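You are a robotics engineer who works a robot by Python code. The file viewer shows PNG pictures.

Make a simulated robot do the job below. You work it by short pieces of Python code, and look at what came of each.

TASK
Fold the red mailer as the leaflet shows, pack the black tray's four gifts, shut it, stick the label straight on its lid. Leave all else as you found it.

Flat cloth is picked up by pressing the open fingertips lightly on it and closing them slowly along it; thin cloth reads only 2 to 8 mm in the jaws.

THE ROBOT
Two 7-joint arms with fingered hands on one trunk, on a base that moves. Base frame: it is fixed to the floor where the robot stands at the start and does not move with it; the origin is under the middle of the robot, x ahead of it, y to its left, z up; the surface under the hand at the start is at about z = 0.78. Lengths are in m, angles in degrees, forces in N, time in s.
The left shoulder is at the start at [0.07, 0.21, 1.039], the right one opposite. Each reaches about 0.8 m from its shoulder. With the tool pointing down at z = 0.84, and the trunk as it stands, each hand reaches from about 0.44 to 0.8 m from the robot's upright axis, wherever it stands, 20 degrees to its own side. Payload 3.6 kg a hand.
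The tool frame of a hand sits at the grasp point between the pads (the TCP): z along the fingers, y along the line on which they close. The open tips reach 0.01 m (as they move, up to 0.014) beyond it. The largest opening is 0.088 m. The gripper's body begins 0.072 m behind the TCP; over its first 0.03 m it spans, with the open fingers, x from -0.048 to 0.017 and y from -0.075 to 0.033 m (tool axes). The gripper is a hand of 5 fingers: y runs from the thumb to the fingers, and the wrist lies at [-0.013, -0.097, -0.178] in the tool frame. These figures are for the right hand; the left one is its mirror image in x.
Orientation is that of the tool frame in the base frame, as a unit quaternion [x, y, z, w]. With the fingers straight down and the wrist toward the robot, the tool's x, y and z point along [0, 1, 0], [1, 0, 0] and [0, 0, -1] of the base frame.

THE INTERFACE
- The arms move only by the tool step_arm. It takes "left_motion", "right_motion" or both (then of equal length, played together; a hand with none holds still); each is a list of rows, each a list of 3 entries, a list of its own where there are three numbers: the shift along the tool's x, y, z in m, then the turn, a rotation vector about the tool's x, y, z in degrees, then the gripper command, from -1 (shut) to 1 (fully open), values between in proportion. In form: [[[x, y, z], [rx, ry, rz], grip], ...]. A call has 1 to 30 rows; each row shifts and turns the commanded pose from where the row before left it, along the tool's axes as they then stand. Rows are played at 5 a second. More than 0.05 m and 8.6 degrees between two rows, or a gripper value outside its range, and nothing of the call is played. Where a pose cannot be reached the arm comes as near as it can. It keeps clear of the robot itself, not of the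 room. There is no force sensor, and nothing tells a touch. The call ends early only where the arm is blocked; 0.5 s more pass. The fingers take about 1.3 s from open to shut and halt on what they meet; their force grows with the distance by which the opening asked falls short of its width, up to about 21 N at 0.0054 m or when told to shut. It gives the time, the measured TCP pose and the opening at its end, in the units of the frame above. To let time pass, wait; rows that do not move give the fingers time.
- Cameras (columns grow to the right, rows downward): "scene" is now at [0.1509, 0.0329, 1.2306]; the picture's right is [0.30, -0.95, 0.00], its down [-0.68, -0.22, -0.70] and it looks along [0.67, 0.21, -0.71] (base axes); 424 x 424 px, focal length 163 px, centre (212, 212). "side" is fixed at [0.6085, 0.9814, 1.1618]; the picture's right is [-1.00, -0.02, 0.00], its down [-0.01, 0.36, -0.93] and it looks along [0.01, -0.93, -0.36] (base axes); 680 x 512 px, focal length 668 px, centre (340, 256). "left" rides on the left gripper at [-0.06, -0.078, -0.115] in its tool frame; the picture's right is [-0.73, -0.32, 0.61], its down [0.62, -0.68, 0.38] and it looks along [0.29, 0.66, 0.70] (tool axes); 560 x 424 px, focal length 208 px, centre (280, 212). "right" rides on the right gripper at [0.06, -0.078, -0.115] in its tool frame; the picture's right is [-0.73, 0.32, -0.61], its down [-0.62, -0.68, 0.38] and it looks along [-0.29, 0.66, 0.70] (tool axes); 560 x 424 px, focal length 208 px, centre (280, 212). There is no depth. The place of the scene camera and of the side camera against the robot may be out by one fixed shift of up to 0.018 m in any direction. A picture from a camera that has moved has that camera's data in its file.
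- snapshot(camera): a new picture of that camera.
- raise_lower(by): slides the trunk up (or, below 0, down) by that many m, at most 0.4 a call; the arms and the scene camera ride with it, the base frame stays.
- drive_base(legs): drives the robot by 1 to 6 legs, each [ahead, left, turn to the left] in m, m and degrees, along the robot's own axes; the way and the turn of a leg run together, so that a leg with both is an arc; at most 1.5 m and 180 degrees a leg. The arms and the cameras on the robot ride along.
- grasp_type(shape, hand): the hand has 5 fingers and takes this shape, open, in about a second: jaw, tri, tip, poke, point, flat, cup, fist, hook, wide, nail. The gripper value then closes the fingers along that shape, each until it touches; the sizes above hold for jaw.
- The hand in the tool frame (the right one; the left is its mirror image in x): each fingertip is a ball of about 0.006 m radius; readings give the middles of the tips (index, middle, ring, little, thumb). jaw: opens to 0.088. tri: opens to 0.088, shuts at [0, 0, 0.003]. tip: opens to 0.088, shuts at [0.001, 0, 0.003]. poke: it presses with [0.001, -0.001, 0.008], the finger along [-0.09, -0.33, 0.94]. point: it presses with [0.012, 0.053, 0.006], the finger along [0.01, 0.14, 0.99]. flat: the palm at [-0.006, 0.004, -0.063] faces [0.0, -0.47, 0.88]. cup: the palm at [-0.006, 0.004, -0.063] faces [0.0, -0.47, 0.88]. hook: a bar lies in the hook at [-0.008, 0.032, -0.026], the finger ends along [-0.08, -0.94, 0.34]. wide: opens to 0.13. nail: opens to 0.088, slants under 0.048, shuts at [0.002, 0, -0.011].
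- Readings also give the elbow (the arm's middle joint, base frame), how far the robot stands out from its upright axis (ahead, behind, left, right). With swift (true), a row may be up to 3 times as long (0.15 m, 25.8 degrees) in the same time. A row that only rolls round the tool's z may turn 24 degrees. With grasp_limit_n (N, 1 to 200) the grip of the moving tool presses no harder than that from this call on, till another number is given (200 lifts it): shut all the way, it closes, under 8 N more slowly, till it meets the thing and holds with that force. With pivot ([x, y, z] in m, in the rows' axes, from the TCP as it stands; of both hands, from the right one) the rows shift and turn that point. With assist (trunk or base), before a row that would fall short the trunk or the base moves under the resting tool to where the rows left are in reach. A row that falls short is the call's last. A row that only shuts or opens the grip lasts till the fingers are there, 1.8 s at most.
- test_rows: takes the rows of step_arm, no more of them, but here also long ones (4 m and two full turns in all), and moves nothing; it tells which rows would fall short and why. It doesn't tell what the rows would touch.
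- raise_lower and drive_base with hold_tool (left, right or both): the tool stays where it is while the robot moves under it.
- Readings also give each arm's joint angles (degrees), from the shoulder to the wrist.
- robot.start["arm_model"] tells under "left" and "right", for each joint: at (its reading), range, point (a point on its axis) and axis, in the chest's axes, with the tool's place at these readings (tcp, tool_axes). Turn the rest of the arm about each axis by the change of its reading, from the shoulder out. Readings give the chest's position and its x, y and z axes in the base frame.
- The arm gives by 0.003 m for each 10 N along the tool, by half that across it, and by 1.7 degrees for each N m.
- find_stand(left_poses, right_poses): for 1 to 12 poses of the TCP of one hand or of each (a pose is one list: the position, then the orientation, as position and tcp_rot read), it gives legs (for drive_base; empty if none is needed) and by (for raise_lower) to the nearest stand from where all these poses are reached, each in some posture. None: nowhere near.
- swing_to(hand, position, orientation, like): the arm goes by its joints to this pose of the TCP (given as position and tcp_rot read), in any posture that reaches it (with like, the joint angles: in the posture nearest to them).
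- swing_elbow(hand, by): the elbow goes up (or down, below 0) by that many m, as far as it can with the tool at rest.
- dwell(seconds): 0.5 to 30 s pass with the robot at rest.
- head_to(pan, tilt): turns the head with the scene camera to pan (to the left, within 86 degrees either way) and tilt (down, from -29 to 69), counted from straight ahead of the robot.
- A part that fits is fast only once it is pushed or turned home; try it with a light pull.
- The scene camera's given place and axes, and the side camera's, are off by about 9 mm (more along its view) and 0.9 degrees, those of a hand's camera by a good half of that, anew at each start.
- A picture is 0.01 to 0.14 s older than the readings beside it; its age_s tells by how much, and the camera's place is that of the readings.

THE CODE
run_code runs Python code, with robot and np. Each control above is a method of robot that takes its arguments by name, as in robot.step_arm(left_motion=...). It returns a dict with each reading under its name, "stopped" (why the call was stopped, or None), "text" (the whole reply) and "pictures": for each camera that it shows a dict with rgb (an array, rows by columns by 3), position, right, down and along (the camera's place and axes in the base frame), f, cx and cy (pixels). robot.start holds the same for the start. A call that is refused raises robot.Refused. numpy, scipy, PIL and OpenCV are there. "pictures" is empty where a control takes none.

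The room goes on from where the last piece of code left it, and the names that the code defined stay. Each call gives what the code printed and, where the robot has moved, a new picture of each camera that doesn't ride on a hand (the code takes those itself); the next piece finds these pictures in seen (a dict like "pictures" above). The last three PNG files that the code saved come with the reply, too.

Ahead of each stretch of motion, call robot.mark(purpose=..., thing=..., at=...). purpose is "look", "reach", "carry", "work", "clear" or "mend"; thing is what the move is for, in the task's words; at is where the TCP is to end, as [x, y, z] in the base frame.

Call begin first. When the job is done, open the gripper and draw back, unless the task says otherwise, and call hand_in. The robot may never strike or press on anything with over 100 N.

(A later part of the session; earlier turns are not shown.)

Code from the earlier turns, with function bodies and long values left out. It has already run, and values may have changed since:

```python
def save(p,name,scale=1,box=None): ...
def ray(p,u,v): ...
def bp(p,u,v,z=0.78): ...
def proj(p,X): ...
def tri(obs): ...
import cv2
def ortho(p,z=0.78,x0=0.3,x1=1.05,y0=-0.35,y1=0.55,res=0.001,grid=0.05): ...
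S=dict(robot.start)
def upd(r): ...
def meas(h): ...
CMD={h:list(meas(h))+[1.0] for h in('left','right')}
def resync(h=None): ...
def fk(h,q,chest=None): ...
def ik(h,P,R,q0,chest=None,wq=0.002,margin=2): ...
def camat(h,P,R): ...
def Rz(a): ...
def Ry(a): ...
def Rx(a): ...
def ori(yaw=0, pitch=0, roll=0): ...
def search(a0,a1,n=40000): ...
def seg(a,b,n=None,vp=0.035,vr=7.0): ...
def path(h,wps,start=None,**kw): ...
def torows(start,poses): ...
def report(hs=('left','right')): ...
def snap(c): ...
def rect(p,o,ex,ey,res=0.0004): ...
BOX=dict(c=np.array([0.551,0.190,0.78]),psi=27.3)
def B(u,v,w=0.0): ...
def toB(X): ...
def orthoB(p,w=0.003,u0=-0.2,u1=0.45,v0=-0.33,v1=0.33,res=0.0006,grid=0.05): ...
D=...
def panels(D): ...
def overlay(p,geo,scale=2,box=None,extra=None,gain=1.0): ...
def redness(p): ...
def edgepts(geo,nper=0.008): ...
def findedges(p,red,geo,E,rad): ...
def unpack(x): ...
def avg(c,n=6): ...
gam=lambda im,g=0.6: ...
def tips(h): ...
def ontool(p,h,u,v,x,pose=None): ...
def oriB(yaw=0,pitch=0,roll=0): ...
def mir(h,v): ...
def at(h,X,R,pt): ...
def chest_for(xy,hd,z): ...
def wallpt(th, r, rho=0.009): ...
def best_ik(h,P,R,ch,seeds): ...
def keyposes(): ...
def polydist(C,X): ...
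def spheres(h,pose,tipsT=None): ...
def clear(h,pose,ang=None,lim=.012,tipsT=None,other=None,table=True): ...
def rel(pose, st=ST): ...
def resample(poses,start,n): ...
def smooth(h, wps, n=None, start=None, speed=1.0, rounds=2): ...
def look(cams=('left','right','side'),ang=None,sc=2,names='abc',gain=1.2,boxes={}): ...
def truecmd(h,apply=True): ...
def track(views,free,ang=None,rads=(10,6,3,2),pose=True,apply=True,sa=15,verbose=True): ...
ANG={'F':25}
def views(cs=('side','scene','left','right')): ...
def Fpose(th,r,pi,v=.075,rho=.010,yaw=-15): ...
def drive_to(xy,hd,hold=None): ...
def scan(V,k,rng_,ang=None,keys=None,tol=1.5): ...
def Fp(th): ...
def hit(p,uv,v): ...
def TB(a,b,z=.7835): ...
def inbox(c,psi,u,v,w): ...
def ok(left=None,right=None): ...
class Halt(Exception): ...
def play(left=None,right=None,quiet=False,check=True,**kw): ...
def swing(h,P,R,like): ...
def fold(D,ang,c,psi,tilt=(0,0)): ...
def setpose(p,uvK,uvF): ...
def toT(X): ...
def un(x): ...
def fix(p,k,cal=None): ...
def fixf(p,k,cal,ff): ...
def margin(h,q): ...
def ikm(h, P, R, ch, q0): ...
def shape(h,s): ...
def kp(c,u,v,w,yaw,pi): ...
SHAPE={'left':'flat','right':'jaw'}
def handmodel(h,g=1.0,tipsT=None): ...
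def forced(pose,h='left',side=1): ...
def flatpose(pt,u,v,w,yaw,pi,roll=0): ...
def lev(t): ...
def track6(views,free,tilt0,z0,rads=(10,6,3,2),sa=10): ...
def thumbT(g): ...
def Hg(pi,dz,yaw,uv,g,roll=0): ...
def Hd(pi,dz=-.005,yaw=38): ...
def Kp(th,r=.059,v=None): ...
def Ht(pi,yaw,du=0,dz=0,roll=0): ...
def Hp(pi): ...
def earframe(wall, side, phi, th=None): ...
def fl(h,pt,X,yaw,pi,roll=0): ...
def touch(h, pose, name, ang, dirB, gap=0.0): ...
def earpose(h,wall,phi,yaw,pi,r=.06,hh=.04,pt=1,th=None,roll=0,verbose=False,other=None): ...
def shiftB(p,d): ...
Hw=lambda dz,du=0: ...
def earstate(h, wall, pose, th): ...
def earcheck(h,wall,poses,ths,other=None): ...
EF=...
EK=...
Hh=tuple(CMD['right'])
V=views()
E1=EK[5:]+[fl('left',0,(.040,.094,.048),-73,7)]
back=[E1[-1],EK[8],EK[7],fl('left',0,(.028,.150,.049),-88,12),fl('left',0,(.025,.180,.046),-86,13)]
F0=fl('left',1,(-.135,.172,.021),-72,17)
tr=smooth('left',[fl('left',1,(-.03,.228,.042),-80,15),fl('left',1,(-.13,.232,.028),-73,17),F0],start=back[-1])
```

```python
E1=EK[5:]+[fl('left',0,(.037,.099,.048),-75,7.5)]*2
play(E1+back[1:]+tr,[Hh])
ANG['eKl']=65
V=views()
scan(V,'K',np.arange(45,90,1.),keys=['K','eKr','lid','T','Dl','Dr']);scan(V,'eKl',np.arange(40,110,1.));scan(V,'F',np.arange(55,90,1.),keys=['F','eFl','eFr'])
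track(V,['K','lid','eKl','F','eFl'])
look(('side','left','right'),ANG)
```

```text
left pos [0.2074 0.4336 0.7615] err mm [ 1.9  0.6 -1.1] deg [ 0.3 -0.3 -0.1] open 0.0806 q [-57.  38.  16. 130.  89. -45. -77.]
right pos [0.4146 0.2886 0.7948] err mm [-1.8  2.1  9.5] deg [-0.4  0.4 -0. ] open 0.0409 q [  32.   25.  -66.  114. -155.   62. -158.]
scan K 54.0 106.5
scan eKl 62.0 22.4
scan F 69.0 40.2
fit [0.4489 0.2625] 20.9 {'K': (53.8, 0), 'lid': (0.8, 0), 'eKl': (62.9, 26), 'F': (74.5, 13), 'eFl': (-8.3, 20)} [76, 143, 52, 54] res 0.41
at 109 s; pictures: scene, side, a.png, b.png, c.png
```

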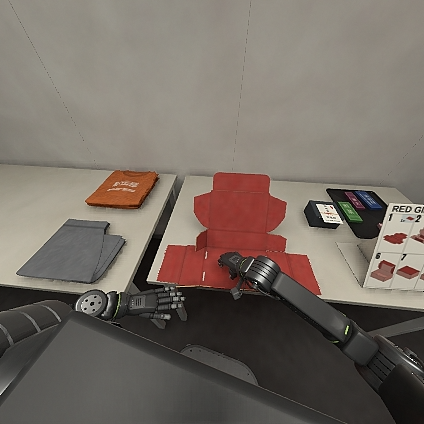

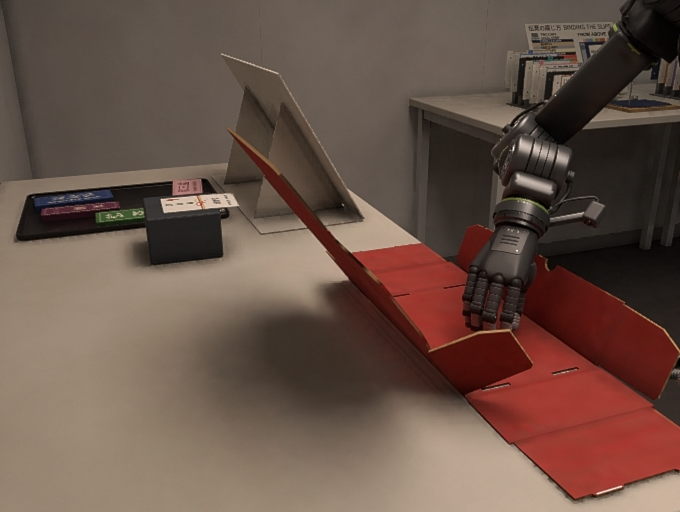

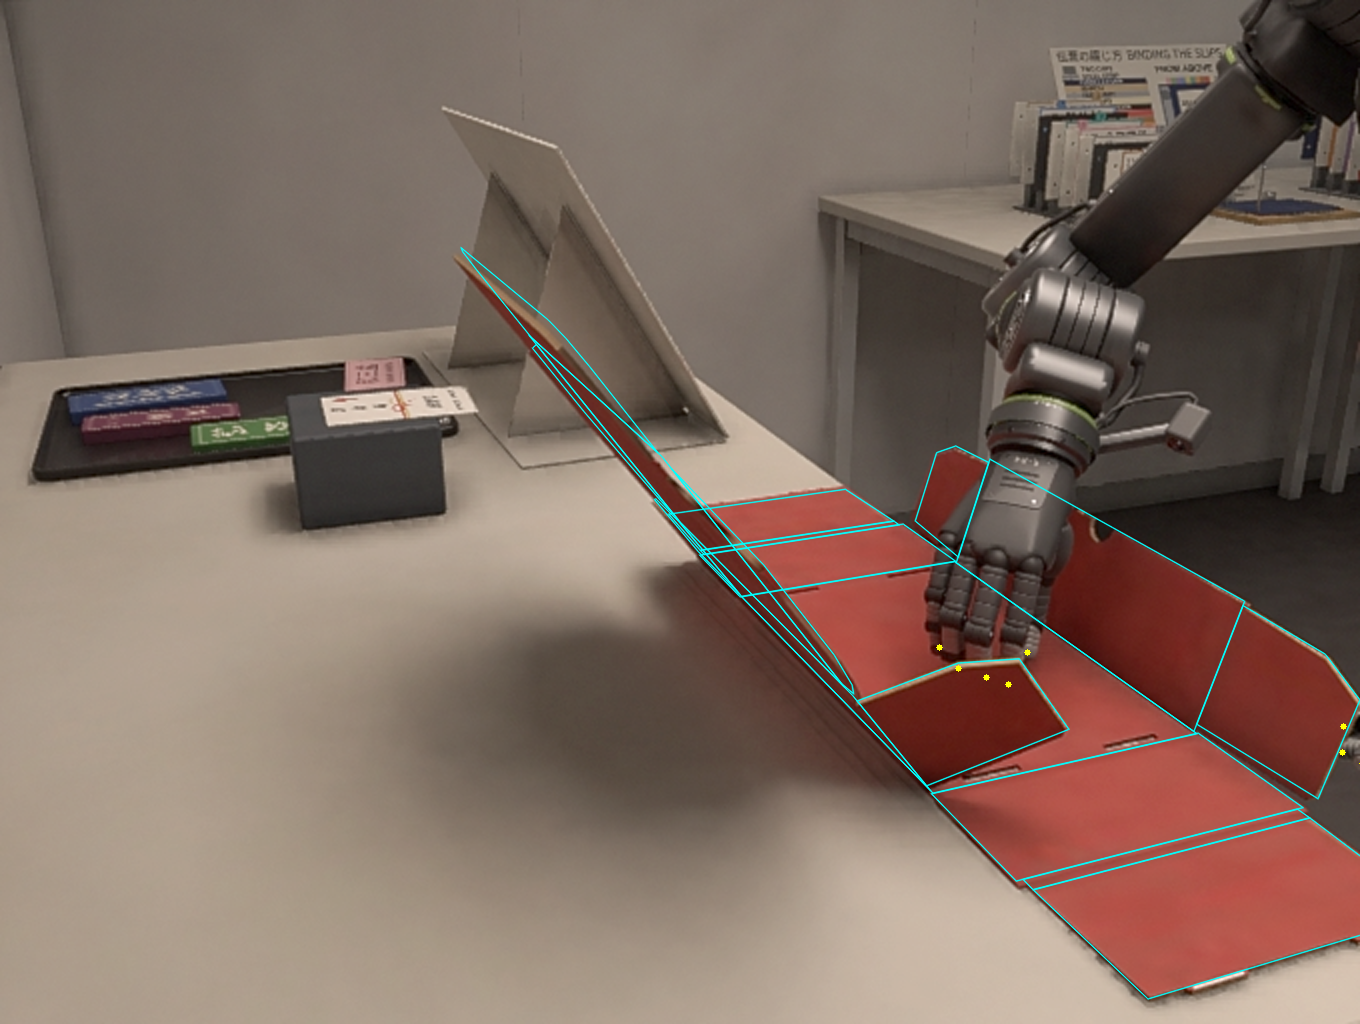

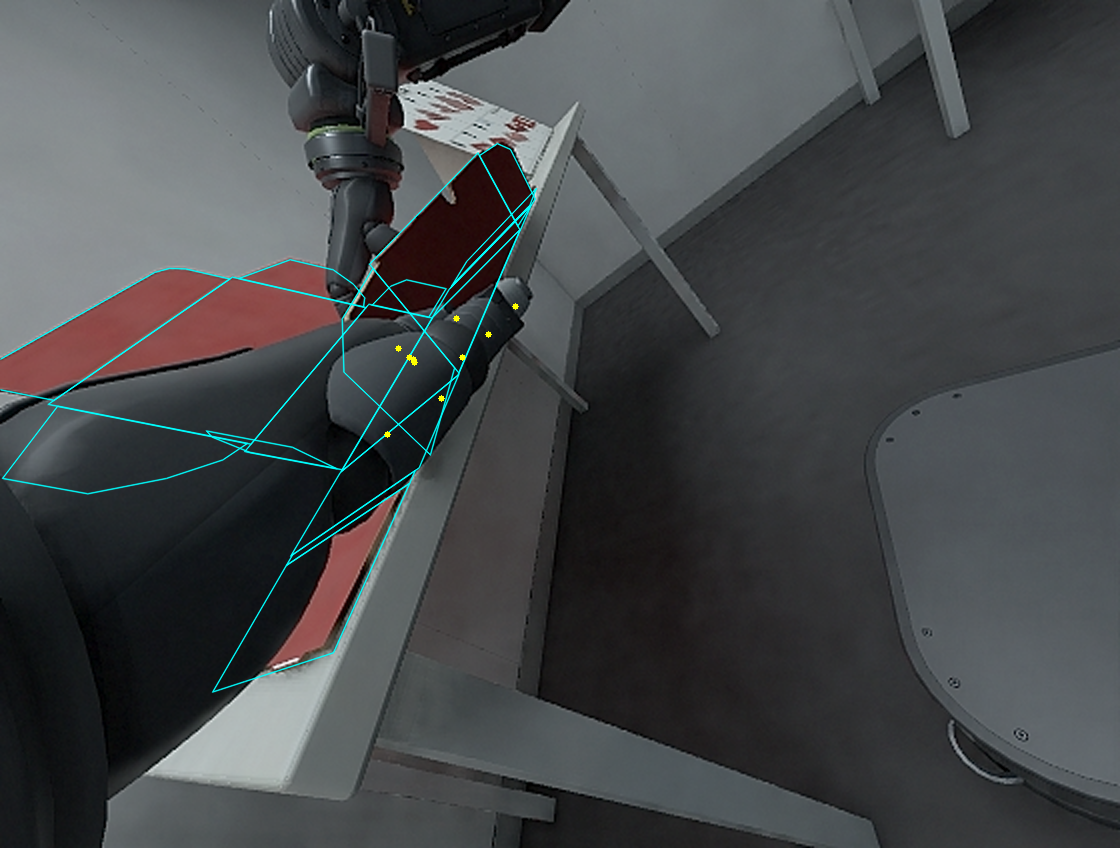

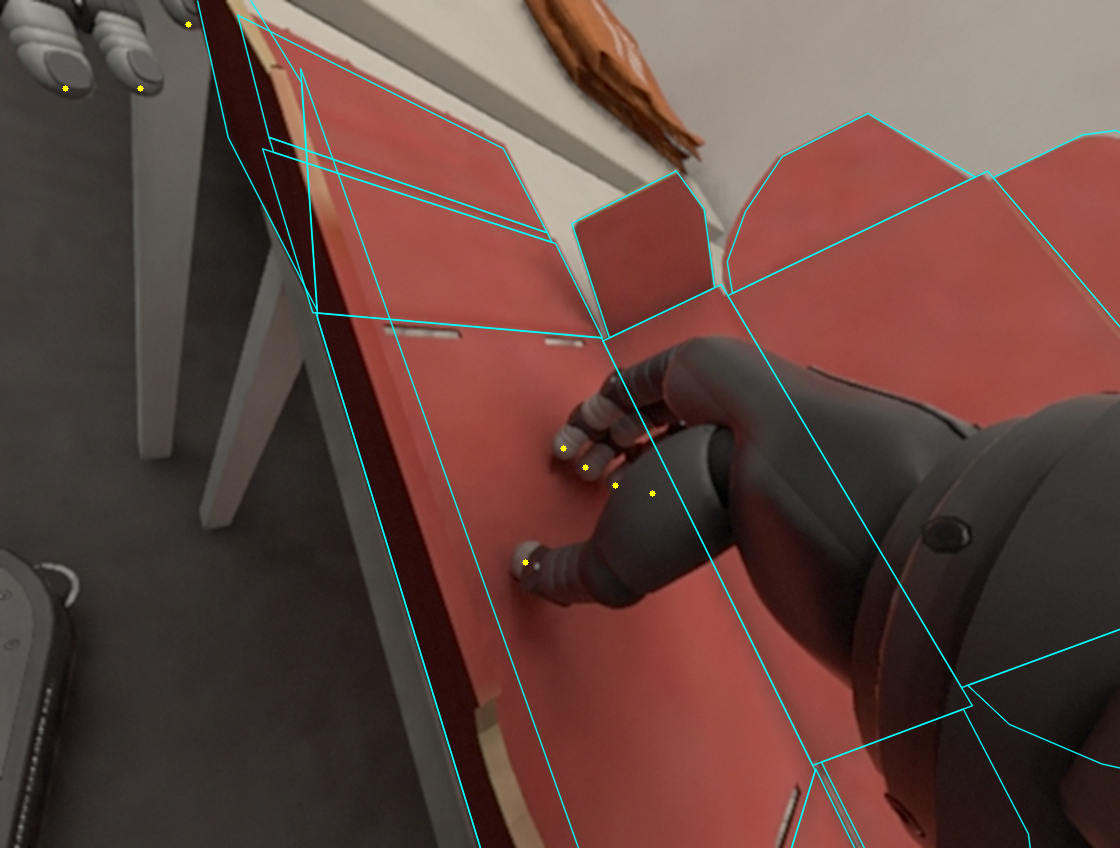

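```python
ANG.update(F=70,eFl=-4,K=54,lid=0,eKl=62)
EF=[fl('left',1,X,yaw,pi) for X,yaw,pi in [((-.118,.172,.020),-72,17),((-.100,.172,.020),-72,17),((-.082,.171,.023),-73,17),((-.066,.167,.028),-75,16),((-.052,.160,.035),-79,15),((-.042,.147,.041),-85,13),((-.037,.130,.044),-91,11),((-.037,.112,.044),-97,9),((-.041,.097,.043),-102,8),((-.047,.088,.042),-106,7)]]
earcheck('left','F',EF,(62,70,80),other=Hh)
print(ok(EF,[Hh]))
```

```text
[-49.  27.  19. 128.  84. -59. -75.] 0.0 -1:r r74 h36  | -6:r r75 h34  | -8:rt r65 h21 
[-46.  30.  17. 127.  84. -58. -73.] 0.0 12:rt r62 h17  | 10:rt r62 h18  | 6:rt r62 h18 
[-43.  34.  15. 125.  86. -57. -71.] 0.0 28:rt r65 h11  | 26:rt r64 h14  | 23:rt r64 h18 
[-39.  40.  13. 124.  87. -56. -67.] 0.0 41:rt r69 h8  | 41:rt r68 h13  | 38:rt r66 h20 
[-33.  46.   8. 122.  89. -56. -66.] 0.0 58:mt r56 h17  | 56:mt r54 h23  | 53:mt r50 h29 
[-23.  54.  -1. 119.  92. -56. -64.] 0.0 74:mt r59 h18  | 74:mt r56 h25  | 72:mt r51 h34 
[-10.  60. -14. 117.  94. -56. -64.] 0.0 92:mt r60 h18  | 92:mt r57 h26  | 92:mt r51 h36 
[  5.  63. -30. 115.  96. -56. -64.] 0.0 108:mt r60 h18  | 108:mt r58 h26  | 112:mt r52 h36 
[ 18.  63. -43. 113.  98. -56. -65.] 0.0 122:mt r61 h19  | 125:mt r58 h27  | 128:mt r53 h35 
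[ 27.  63. -53. 112.  99. -56. -67.] 0.0 132:mt r61 h21  | 136:it r39 h36  | 143:it r33 h42 
OK
at 109 s; pictures: scene, side
```

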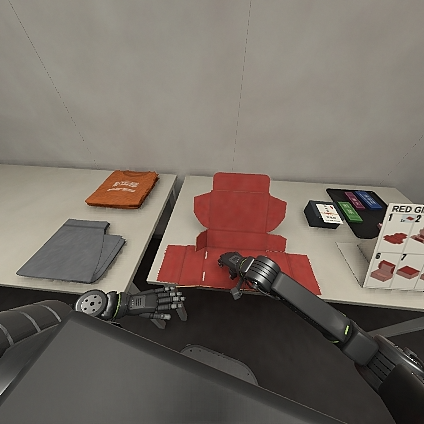

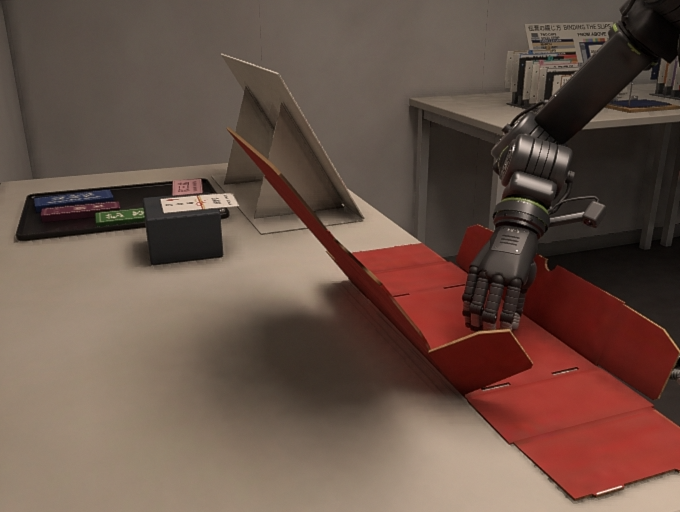

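```python
import copy
c0=BOX['c'].copy();BOX['c']=c0+Rz(BOX['psi'])@[-.028,0,0]
def jawp(h,X,yaw,pi,g,roll=0):  # middle fingertip at X
    R=oriB(yaw,pi,roll);s=(1-g)/2;return (at(h,B(*X),R,[-.009,.05*(1-s)+.006*s,.003]),R,g)
KL=[fl('left',1,(-.066,.25,-.016),-35,19),fl('left',1,(-.03,.215,.075),-70,15),fl('left',1,(-.0,.134,.12),-90,10),jawp('left',(0,.134,.145),-90,35,1),jawp('left',(0,.056,.087),-90,22,1),jawp('left',(0,.108,.017),-90,0,-.8)]
KR=[Hg(0,0,88,(0,0.),1),Hg(12,0,88,(0,-.02),1)]
BOX['c']=c0
def worst(xy,hd,z,KL,KR,v=False):
    ch=chest_for(xy,hd,z);m=[]
    for h,K_,q in(('left',KL,np.array([20,60,-50,110,90,-50,-50.])),('right',KR,np.array([60,33,-83,92,95,-56,-55.]))):
        for p in K_:
            q,e=ikm(h,p[0],p[1],ch,q);m.append(margin(h,q).min()-10*e)
            if v: print(h,q.round(),round(e,1),fk(h,q,ch)[2][3].round(2))
    return np.round(m)
print(S['robot x, y, heading'],S['chest position'])
xy0=np.array(S['robot x, y, heading'][:2])
for hd in (8.6,20,30):
  for du,dv in [(0,0),(-.05,0),(-.10,0),(-.05,-.06),(-.10,-.06)]:
    xy=xy0+(Rz(20.5)@[du,dv,0])[:2]+(np.array(S['chest position'][:2])-xy0)
    print(hd,du,dv,worst(xy,hd,1.159,KL,KR))
```

```text
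[0.0278, 0.1814, 8.6] [0.0267, 0.1815, 1.1606]
8.6 0 0 [ 18.  15.  19.  14.  -0. -88.  29.  33.]
8.6 -0.05 0 [  20.   22.   17.    9.   -0. -136.   28.   30.]
8.6 -0.1 0 [24. 25. 24. 27. 33. 25. 25. 26.]
8.6 -0.05 -0.06 [26. 30. 24. 15.  3. -0. 29. 32.]
8.6 -0.1 -0.06 [ 30.  38.  14.   6.  -0. -36.  24.  29.]
20 0 0 [18. 19. 25. 30. 30. 25. 31. 36.]
20 -0.05 0 [22. 27. 25. 28. 35. 25. 31. 36.]
20 -0.1 0 [27. 37. 25. 26. 35. 31. 29. 31.]
20 -0.05 -0.06 [27. 33. 24. 23. 33. 26. 31. 37.]
20 -0.1 -0.06 [32. 35. 22. 18. 30. 28. 30. 33.]
30 0 0 [20. 24. 26. 29. 36. 26. 29. 28.]
30 -0.05 0 [25. 25. 24. 26. 35. 30. 35. 39.]
30 -0.1 0 [31. 25. 24. 23. 34. 32. 33. 37.]
30 -0.05 -0.06 [30. 36. 24. 21. 33. 31. 33. 41.]
30 -0.1 -0.06 [35. 25. 21. 15. 28. 29. 33. 39.]
at 109 s; pictures: none, as the robot has not moved
```

```python
E1=EF[:9]+[fl('left',1,(-.045,.091,.042),-105,7.5)]*2
back=[EF[8],EF[7],EF[6],fl('left',1,(-.036,.155,.045),-86,13),fl('left',1,(-.032,.185,.048),-80,15),fl('left',1,(-.028,.215,.052),-73,17),fl('left',1,(-.025,.24,.055),-66,18)]
L=E1+back
Rup=(B(-.02,.02,.17),oriB(50,0),.6)
n0=len(E1)+4
Rr=[Hh]*n0+path('right',[(meas('right')[0]+[0,0,.03],Hh[1],-.1,2),(*Rup,4)],start=Hh)
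for p in Rr[n0:]: print(clear('right',p,dict(ANG,eFl=66),lim=.012,table=False))
for p in back[2:]: print(clear('left',p,dict(ANG,eFl=66),lim=.012,table=False))
robot.mark(purpose='work',thing='left front ear of the red mailer',at=E1[-1][0].tolist())
play(L[:n0],Rr[:n0],quiet=True)
robot.mark(purpose='clear',thing='red mailer',at=Rup[0].tolist())
play(L[n0:],Rr[n0:])
ANG['eFl']=65
V=views()
scan(V,'K',np.arange(40,90,1.),keys=['K','eKr','lid','T','Dl','Dr']);scan(V,'F',np.arange(50,90,1.),keys=['F','eFr']);scan(V,'eFl',np.arange(40,110,1.))
track(V,['K','lid','eKl','F','eFl'])
look(('side','left','right'),ANG)
```

```text
['base~tht 10']
[]
[]
[]
[]
[]
['eFl~i -8']
['eFl~mt -3']
[]
[]
[]
left pos [0.2783 0.5281 0.7945] err mm [ 0.8  0.4 -0.7] deg [ 0.1 -0.3 -0. ] open 0.0806 q [-52.  52.  24. 120. 107. -43. -74.]
right pos [0.4226 0.2755 0.9532] err mm [-0.4  1.5 -0.3] deg [-0.   0.   0.1] open 0.0697 q [  74.   32.  -78.  123. -118.   67. -151.]
scan K 54.0 130.2
scan F 70.0 53.4
scan eFl 49.0 15.0
fit [0.4503 0.2621] 21.2 {'K': (56.0, 0), 'lid': (-2.4, 0), 'eKl': (64.0, 24), 'F': (69.8, 71), 'eFl': (48.6, 22)} [88, 140, 103, 95] res 0.38
at 116 s; pictures: scene, side, a.png, b.png, c.png
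```

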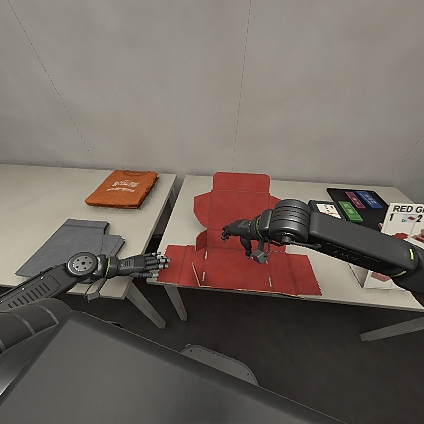

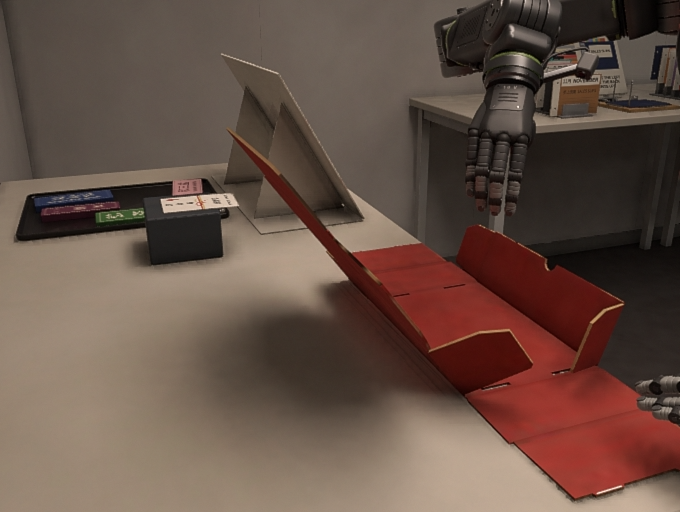

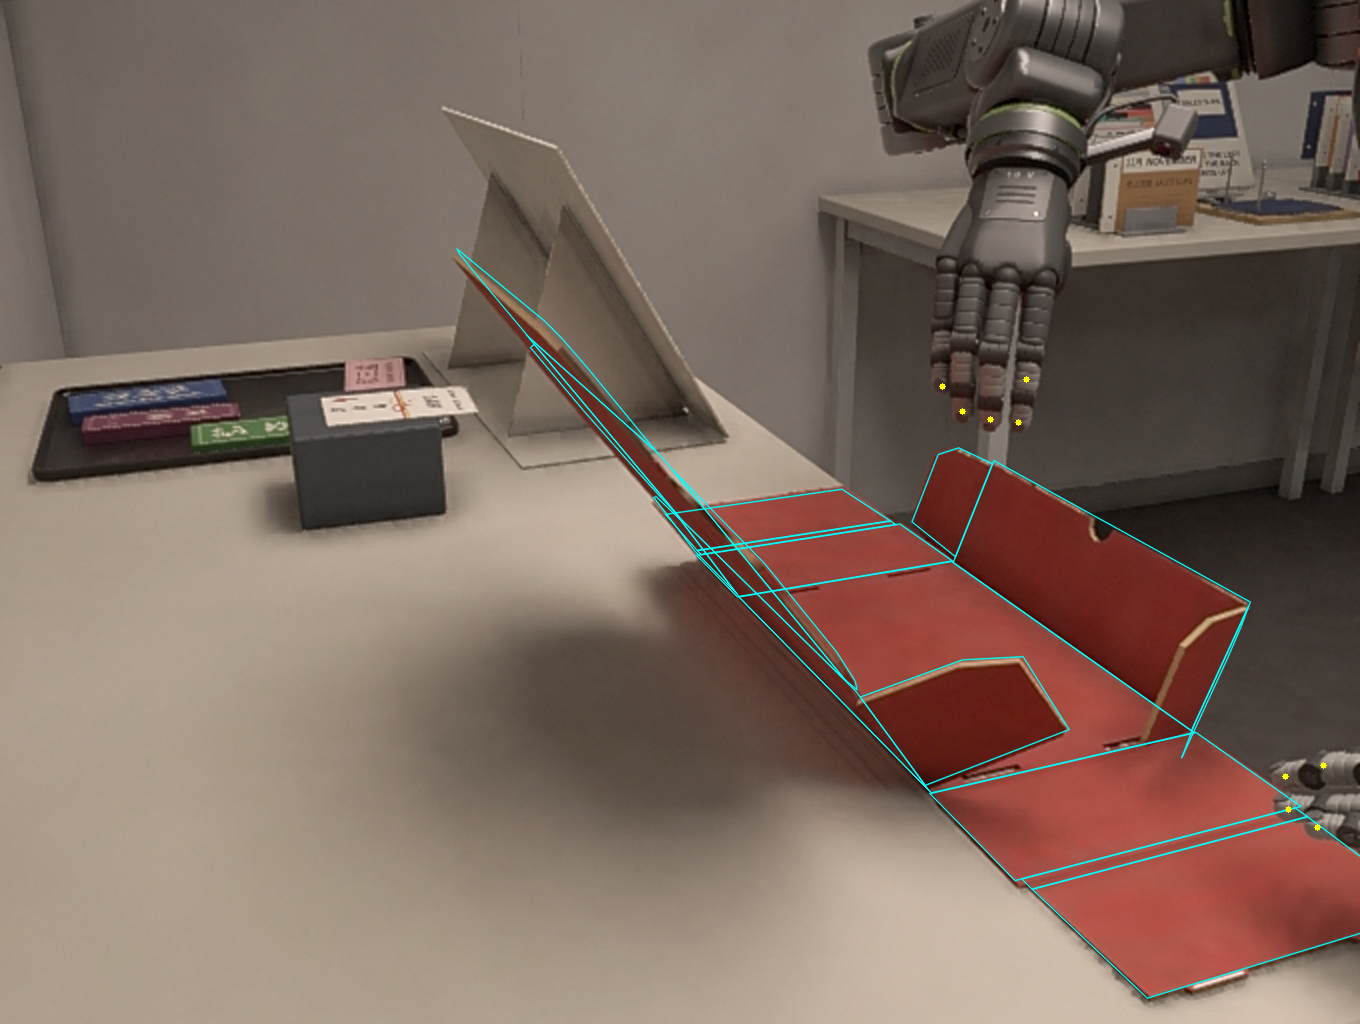

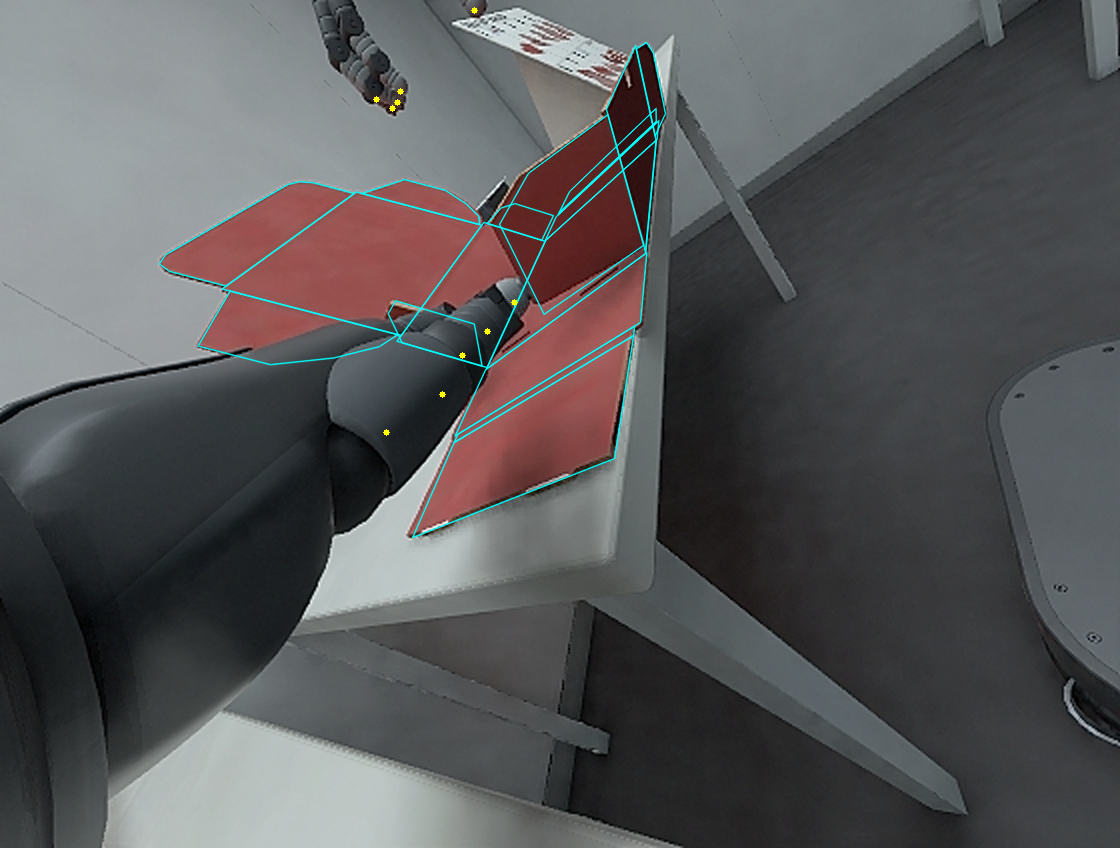

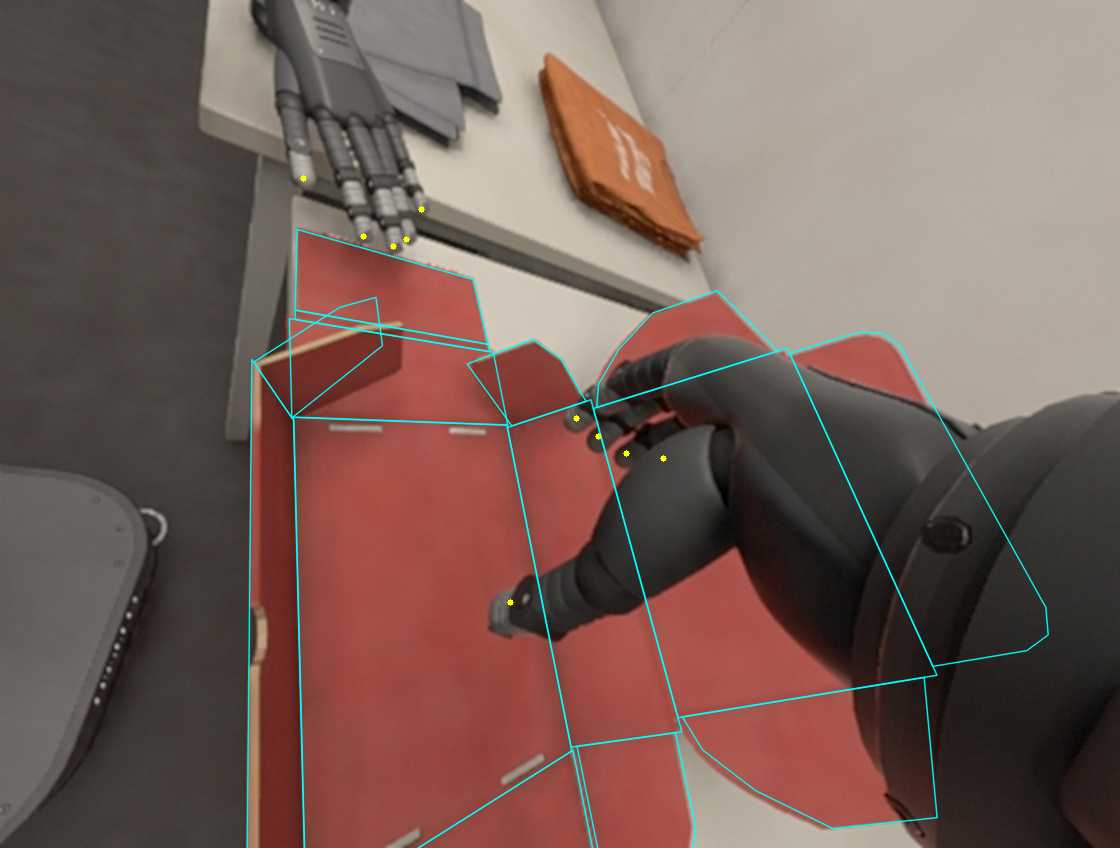

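```python
ANG['eFl']=66;track(V,['K','lid','eKl','F','eFl'])
tgt=np.array([-.026,.097]);hd=21
ch=chest_for(tgt,hd,S['chest position'][2])
qL=np.array(S['left_joint angles'],float);qR=np.array(S['right_joint angles'],float)
x0=np.array(S['chest position'][:2])
for s in (0,.33,.66,1):
    c_=chest_for(x0*(1-s)+tgt*s,8.6*(1-s)+hd*s,S['chest position'][2])
    for h,q in(('left',qL),('right',qR)):
        P,R,pts=fk(h,q,c_);print(s,h,toB(P).round(3),clear(h,(P,R,1.),ANG,lim=.03),'elbow',pts[3].round(2),'wrist',pts[6].round(2))
Pe=(B(-.04,.03,.13),oriB(85,0),1.)
q1,e=ikm('right',Pe[0],Pe[1],ch,np.array([60,33,-83,92,95,-56,-55.]));print(q1.round(),e)
PL=(*fk('left',qL,ch)[:2],1.)
for s in np.linspace(0,1,11):
    P,R,pts=fk('right',qR*(1-s)+q1*s,ch);print(round(s,1),toB(P).round(3),clear('right',(P,R,1.),ANG,lim=.05,other=PL))
```

```text
fit [0.4504 0.262 ] 21.2 {'K': (56.0, 0), 'lid': (-2.3, 0), 'eKl': (63.9, 24), 'F': (69.8, 71), 'eFl': (62.1, 13)} [75, 140, 106, 96] res 0.38
0 left [-0.065  0.31   0.011] [] elbow [-0.09  0.63  1.03] wrist [0.21 0.61 0.9 ]
0 right [-0.023  0.021  0.17 ] [] elbow [ 0.41 -0.11  1.09] wrist [0.41 0.21 1.09]
0.33 left [-0.109  0.316  0.011] [] elbow [-0.14  0.59  1.03] wrist [0.17 0.59 0.9 ]
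0.33 right [-0.047  0.03   0.17 ] [] elbow [ 0.41 -0.11  1.09] wrist [0.39 0.21 1.09]
0.66 left [-0.155  0.32   0.011] [] elbow [-0.19  0.55  1.03] wrist [0.12 0.58 0.9 ]
0.66 right [-0.073  0.04   0.17 ] [] elbow [ 0.41 -0.11  1.09] wrist [0.37 0.21 1.09]
1 left [-0.204  0.323  0.011] [] elbow [-0.24  0.51  1.03] wrist [0.06 0.55 0.9 ]
1 right [-0.102  0.049  0.17 ] [] elbow [ 0.41 -0.11  1.09] wrist [0.34 0.21 1.09]
[ 75.  31. -83. 101.  89. -56. -20.] 0.00015927996136808127
0.0 [-0.102  0.049  0.17 ] []
0.1 [-0.159  0.089  0.194] []
0.2 [-0.188  0.121  0.248] []
0.3 [-0.176  0.143  0.313] []
0.4 [-0.125  0.151  0.362] []
0.5 [-0.051  0.144  0.376] []
0.6 [0.019 0.125 0.349] []
0.7 [0.062 0.099 0.29 ] []
0.8 [0.065 0.072 0.218] []
0.9 [0.026 0.048 0.158] []
1.0 [-0.04  0.03  0.13] []
at 116 s; pictures: none, as the robot has not moved
```

```python
robot.mark(purpose='reach',thing='base of the red mailer',at=B(0,.05,.008).tolist())
drive_to(tgt,hd)
try:
    swing('right',Pe[0],Pe[1],q1)
except robot.Refused as e: print('refused',e)
V=views();track(V,['K','lid','eKl','F','eFl'])
look(('scene','left','right'),ANG)
print(S['head pan, tilt'],S['chest position'])
```

```text
None [-0.0264, 0.095, 21.1] [-0.0256, 0.0979, 1.1593]
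left pos [0.1429 0.4896 0.7933] err mm [-0.3 -0.1 -0.9] deg [0. 0. 0.] open 0.0806 q [-52.  52.  24. 120. 107. -43. -74.]
right pos [0.3387 0.2742 0.9513] err mm [ 0.1  1.7 -1.5] deg [0. 0. 0.] open 0.0697 q [  74.   31.  -79.  123. -118.   67. -151.]
None
right pos [0.4024 0.2748 0.9139] err mm [ 0.2 -0.7  0.4] deg [0.3 0.  0.1] open 0.0697 q [ 74.  32. -82. 102.  88. -57. -20.]
[ 0.3 -0.3 -0.6]
fit [0.4505 0.2621] 21.3 {'K': (56.6, 0), 'lid': (-3.4, 0), 'eKl': (64.6, 12), 'F': (70.8, 46), 'eFl': (55.0, 3)} [73, 131, 74, 43] res 0.33
[17.7, 45.1] [-0.0257, 0.0976, 1.1589]
at 121 s; pictures: scene, side, a.png, b.png, c.png
```

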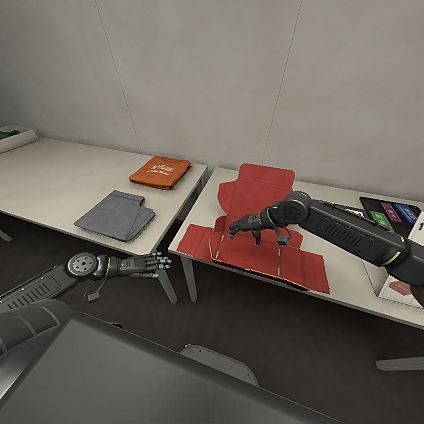

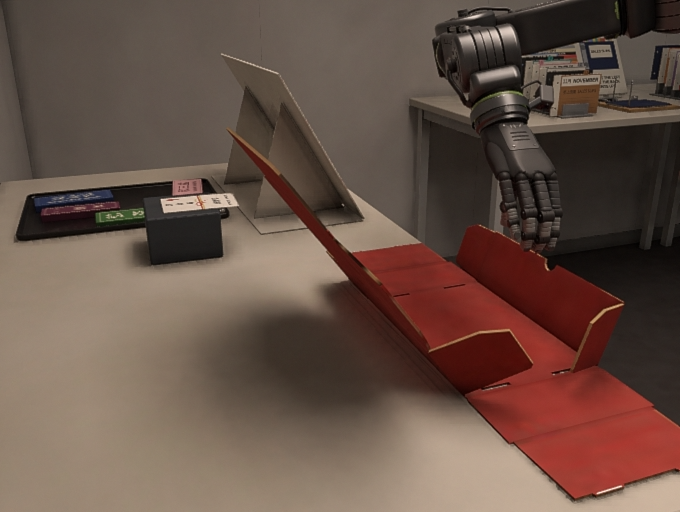

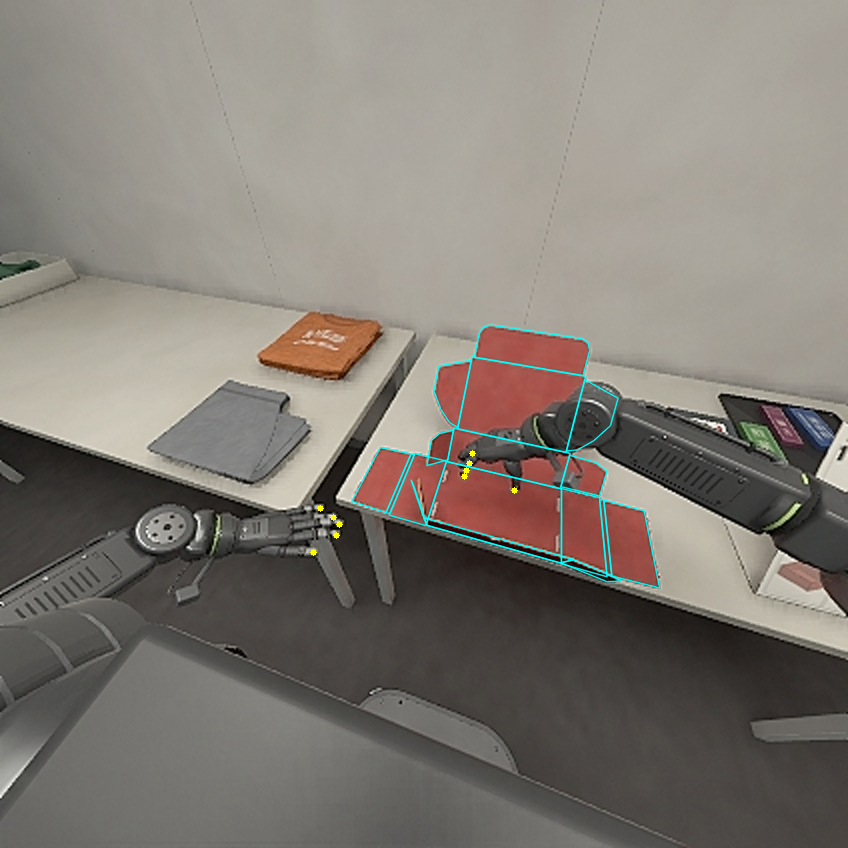

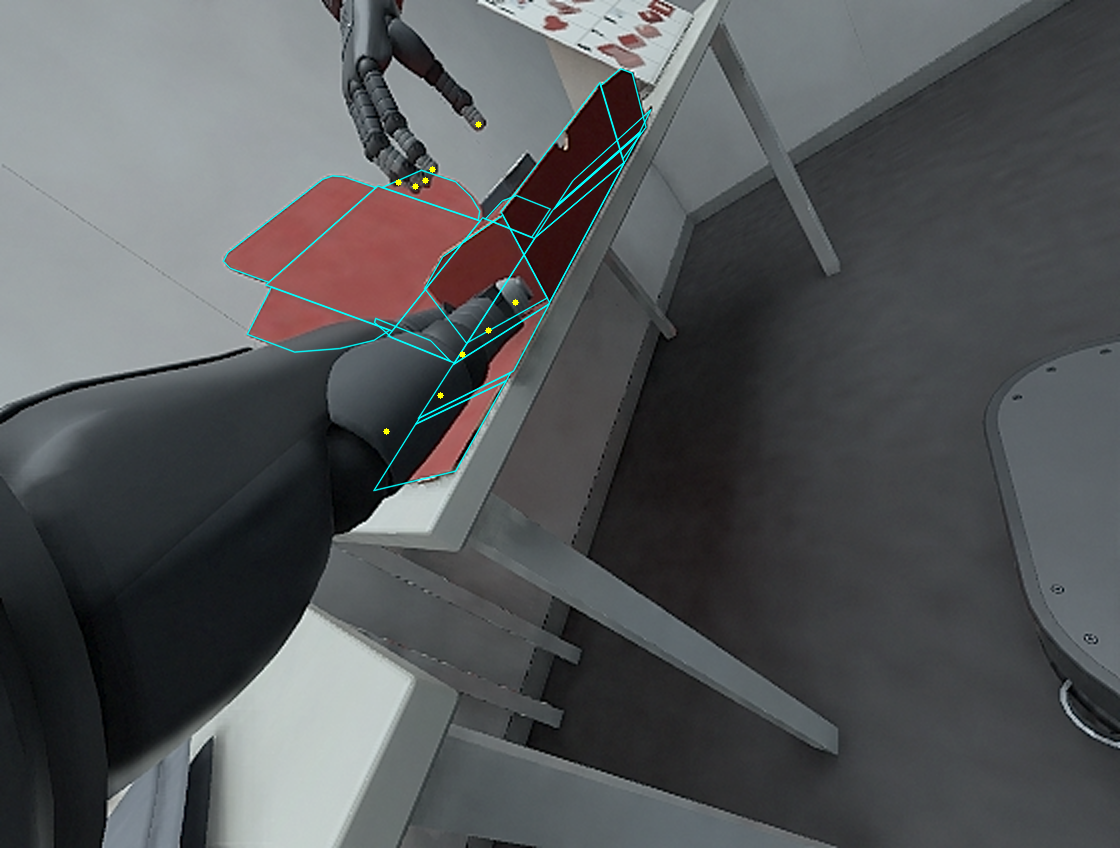

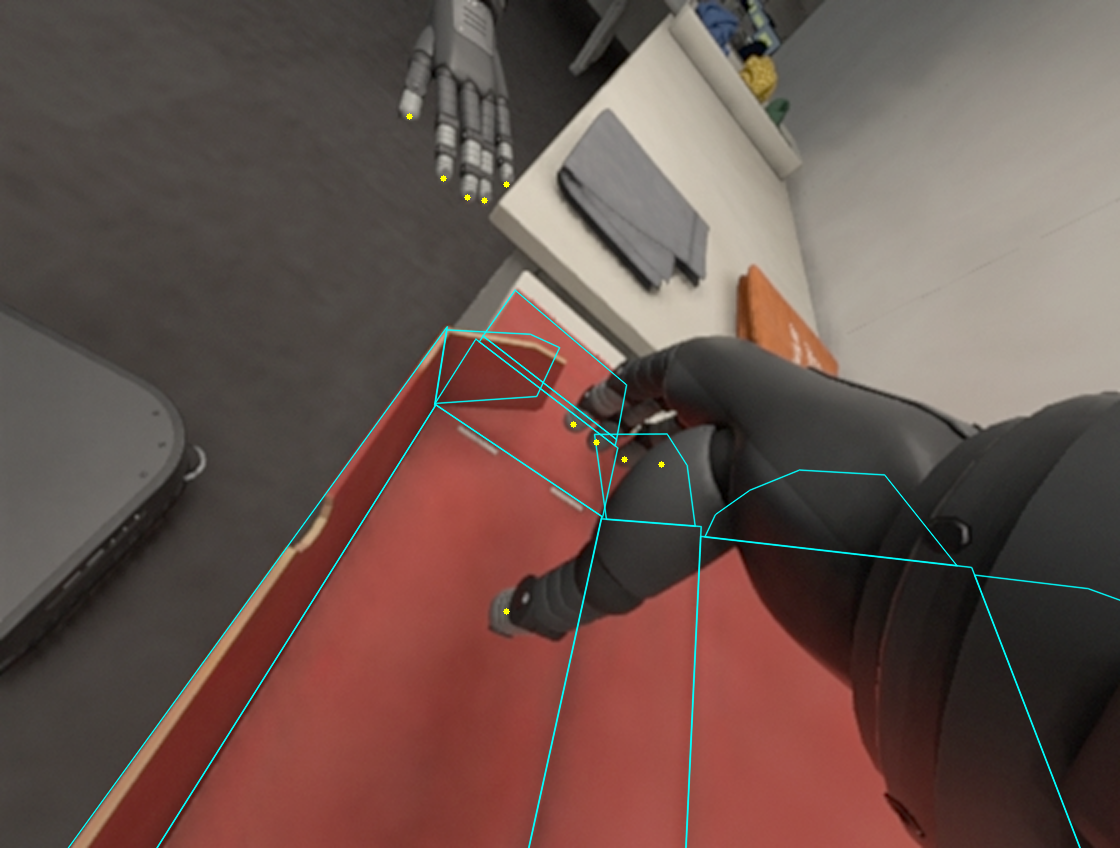

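```python
ANG['eFl']=66
shape('right','wide');SHAPE['right']='wide'
WIDE=np.array(S['right_fingertips']);print(WIDE)
p=fix(snap('left'),'left');q=dict(p);q['rgb']=gam(p['rgb'],.7)
C,r,n=spheres('right',(*meas('right'),1.),tipsT=WIDE)
im=overlay(q,None,6,None)
for c_,r_ in zip(C,r):
    uv=proj(p,c_)*6;d=(c_-p['position'])@p['along']
    cv2.circle(im,tuple(np.round(uv).astype(int).tolist()),int(r_*p['f']/d*6),(0,255,255),1)
save(im[0:700,800:1700],'a.png',1.4)
p=fix(snap('side'),'side');q=dict(p);q['rgb']=gam(p['rgb'],.7);save(overlay(q,None,4,(420,80,620,300),extra=tips('right')),'b.png')
look(('right',),None,names='c')
```

```text
None [[0.0052, 0.0701, -0.0116], [-0.0094, 0.0711, -0.011], [-0.0235, 0.0688, -0.0115], [-0.0383, 0.0618, -0.0274], [0.0004, -0.0696, -0.0122]] 0.1296
[[ 0.0052  0.0701 -0.0116]
 [-0.0094  0.0711 -0.011 ]
 [-0.0235  0.0688 -0.0115]
 [-0.0383  0.0618 -0.0274]
 [ 0.0004 -0.0696 -0.0122]]
at 122 s; pictures: scene, side, a.png, b.png, c.png
```

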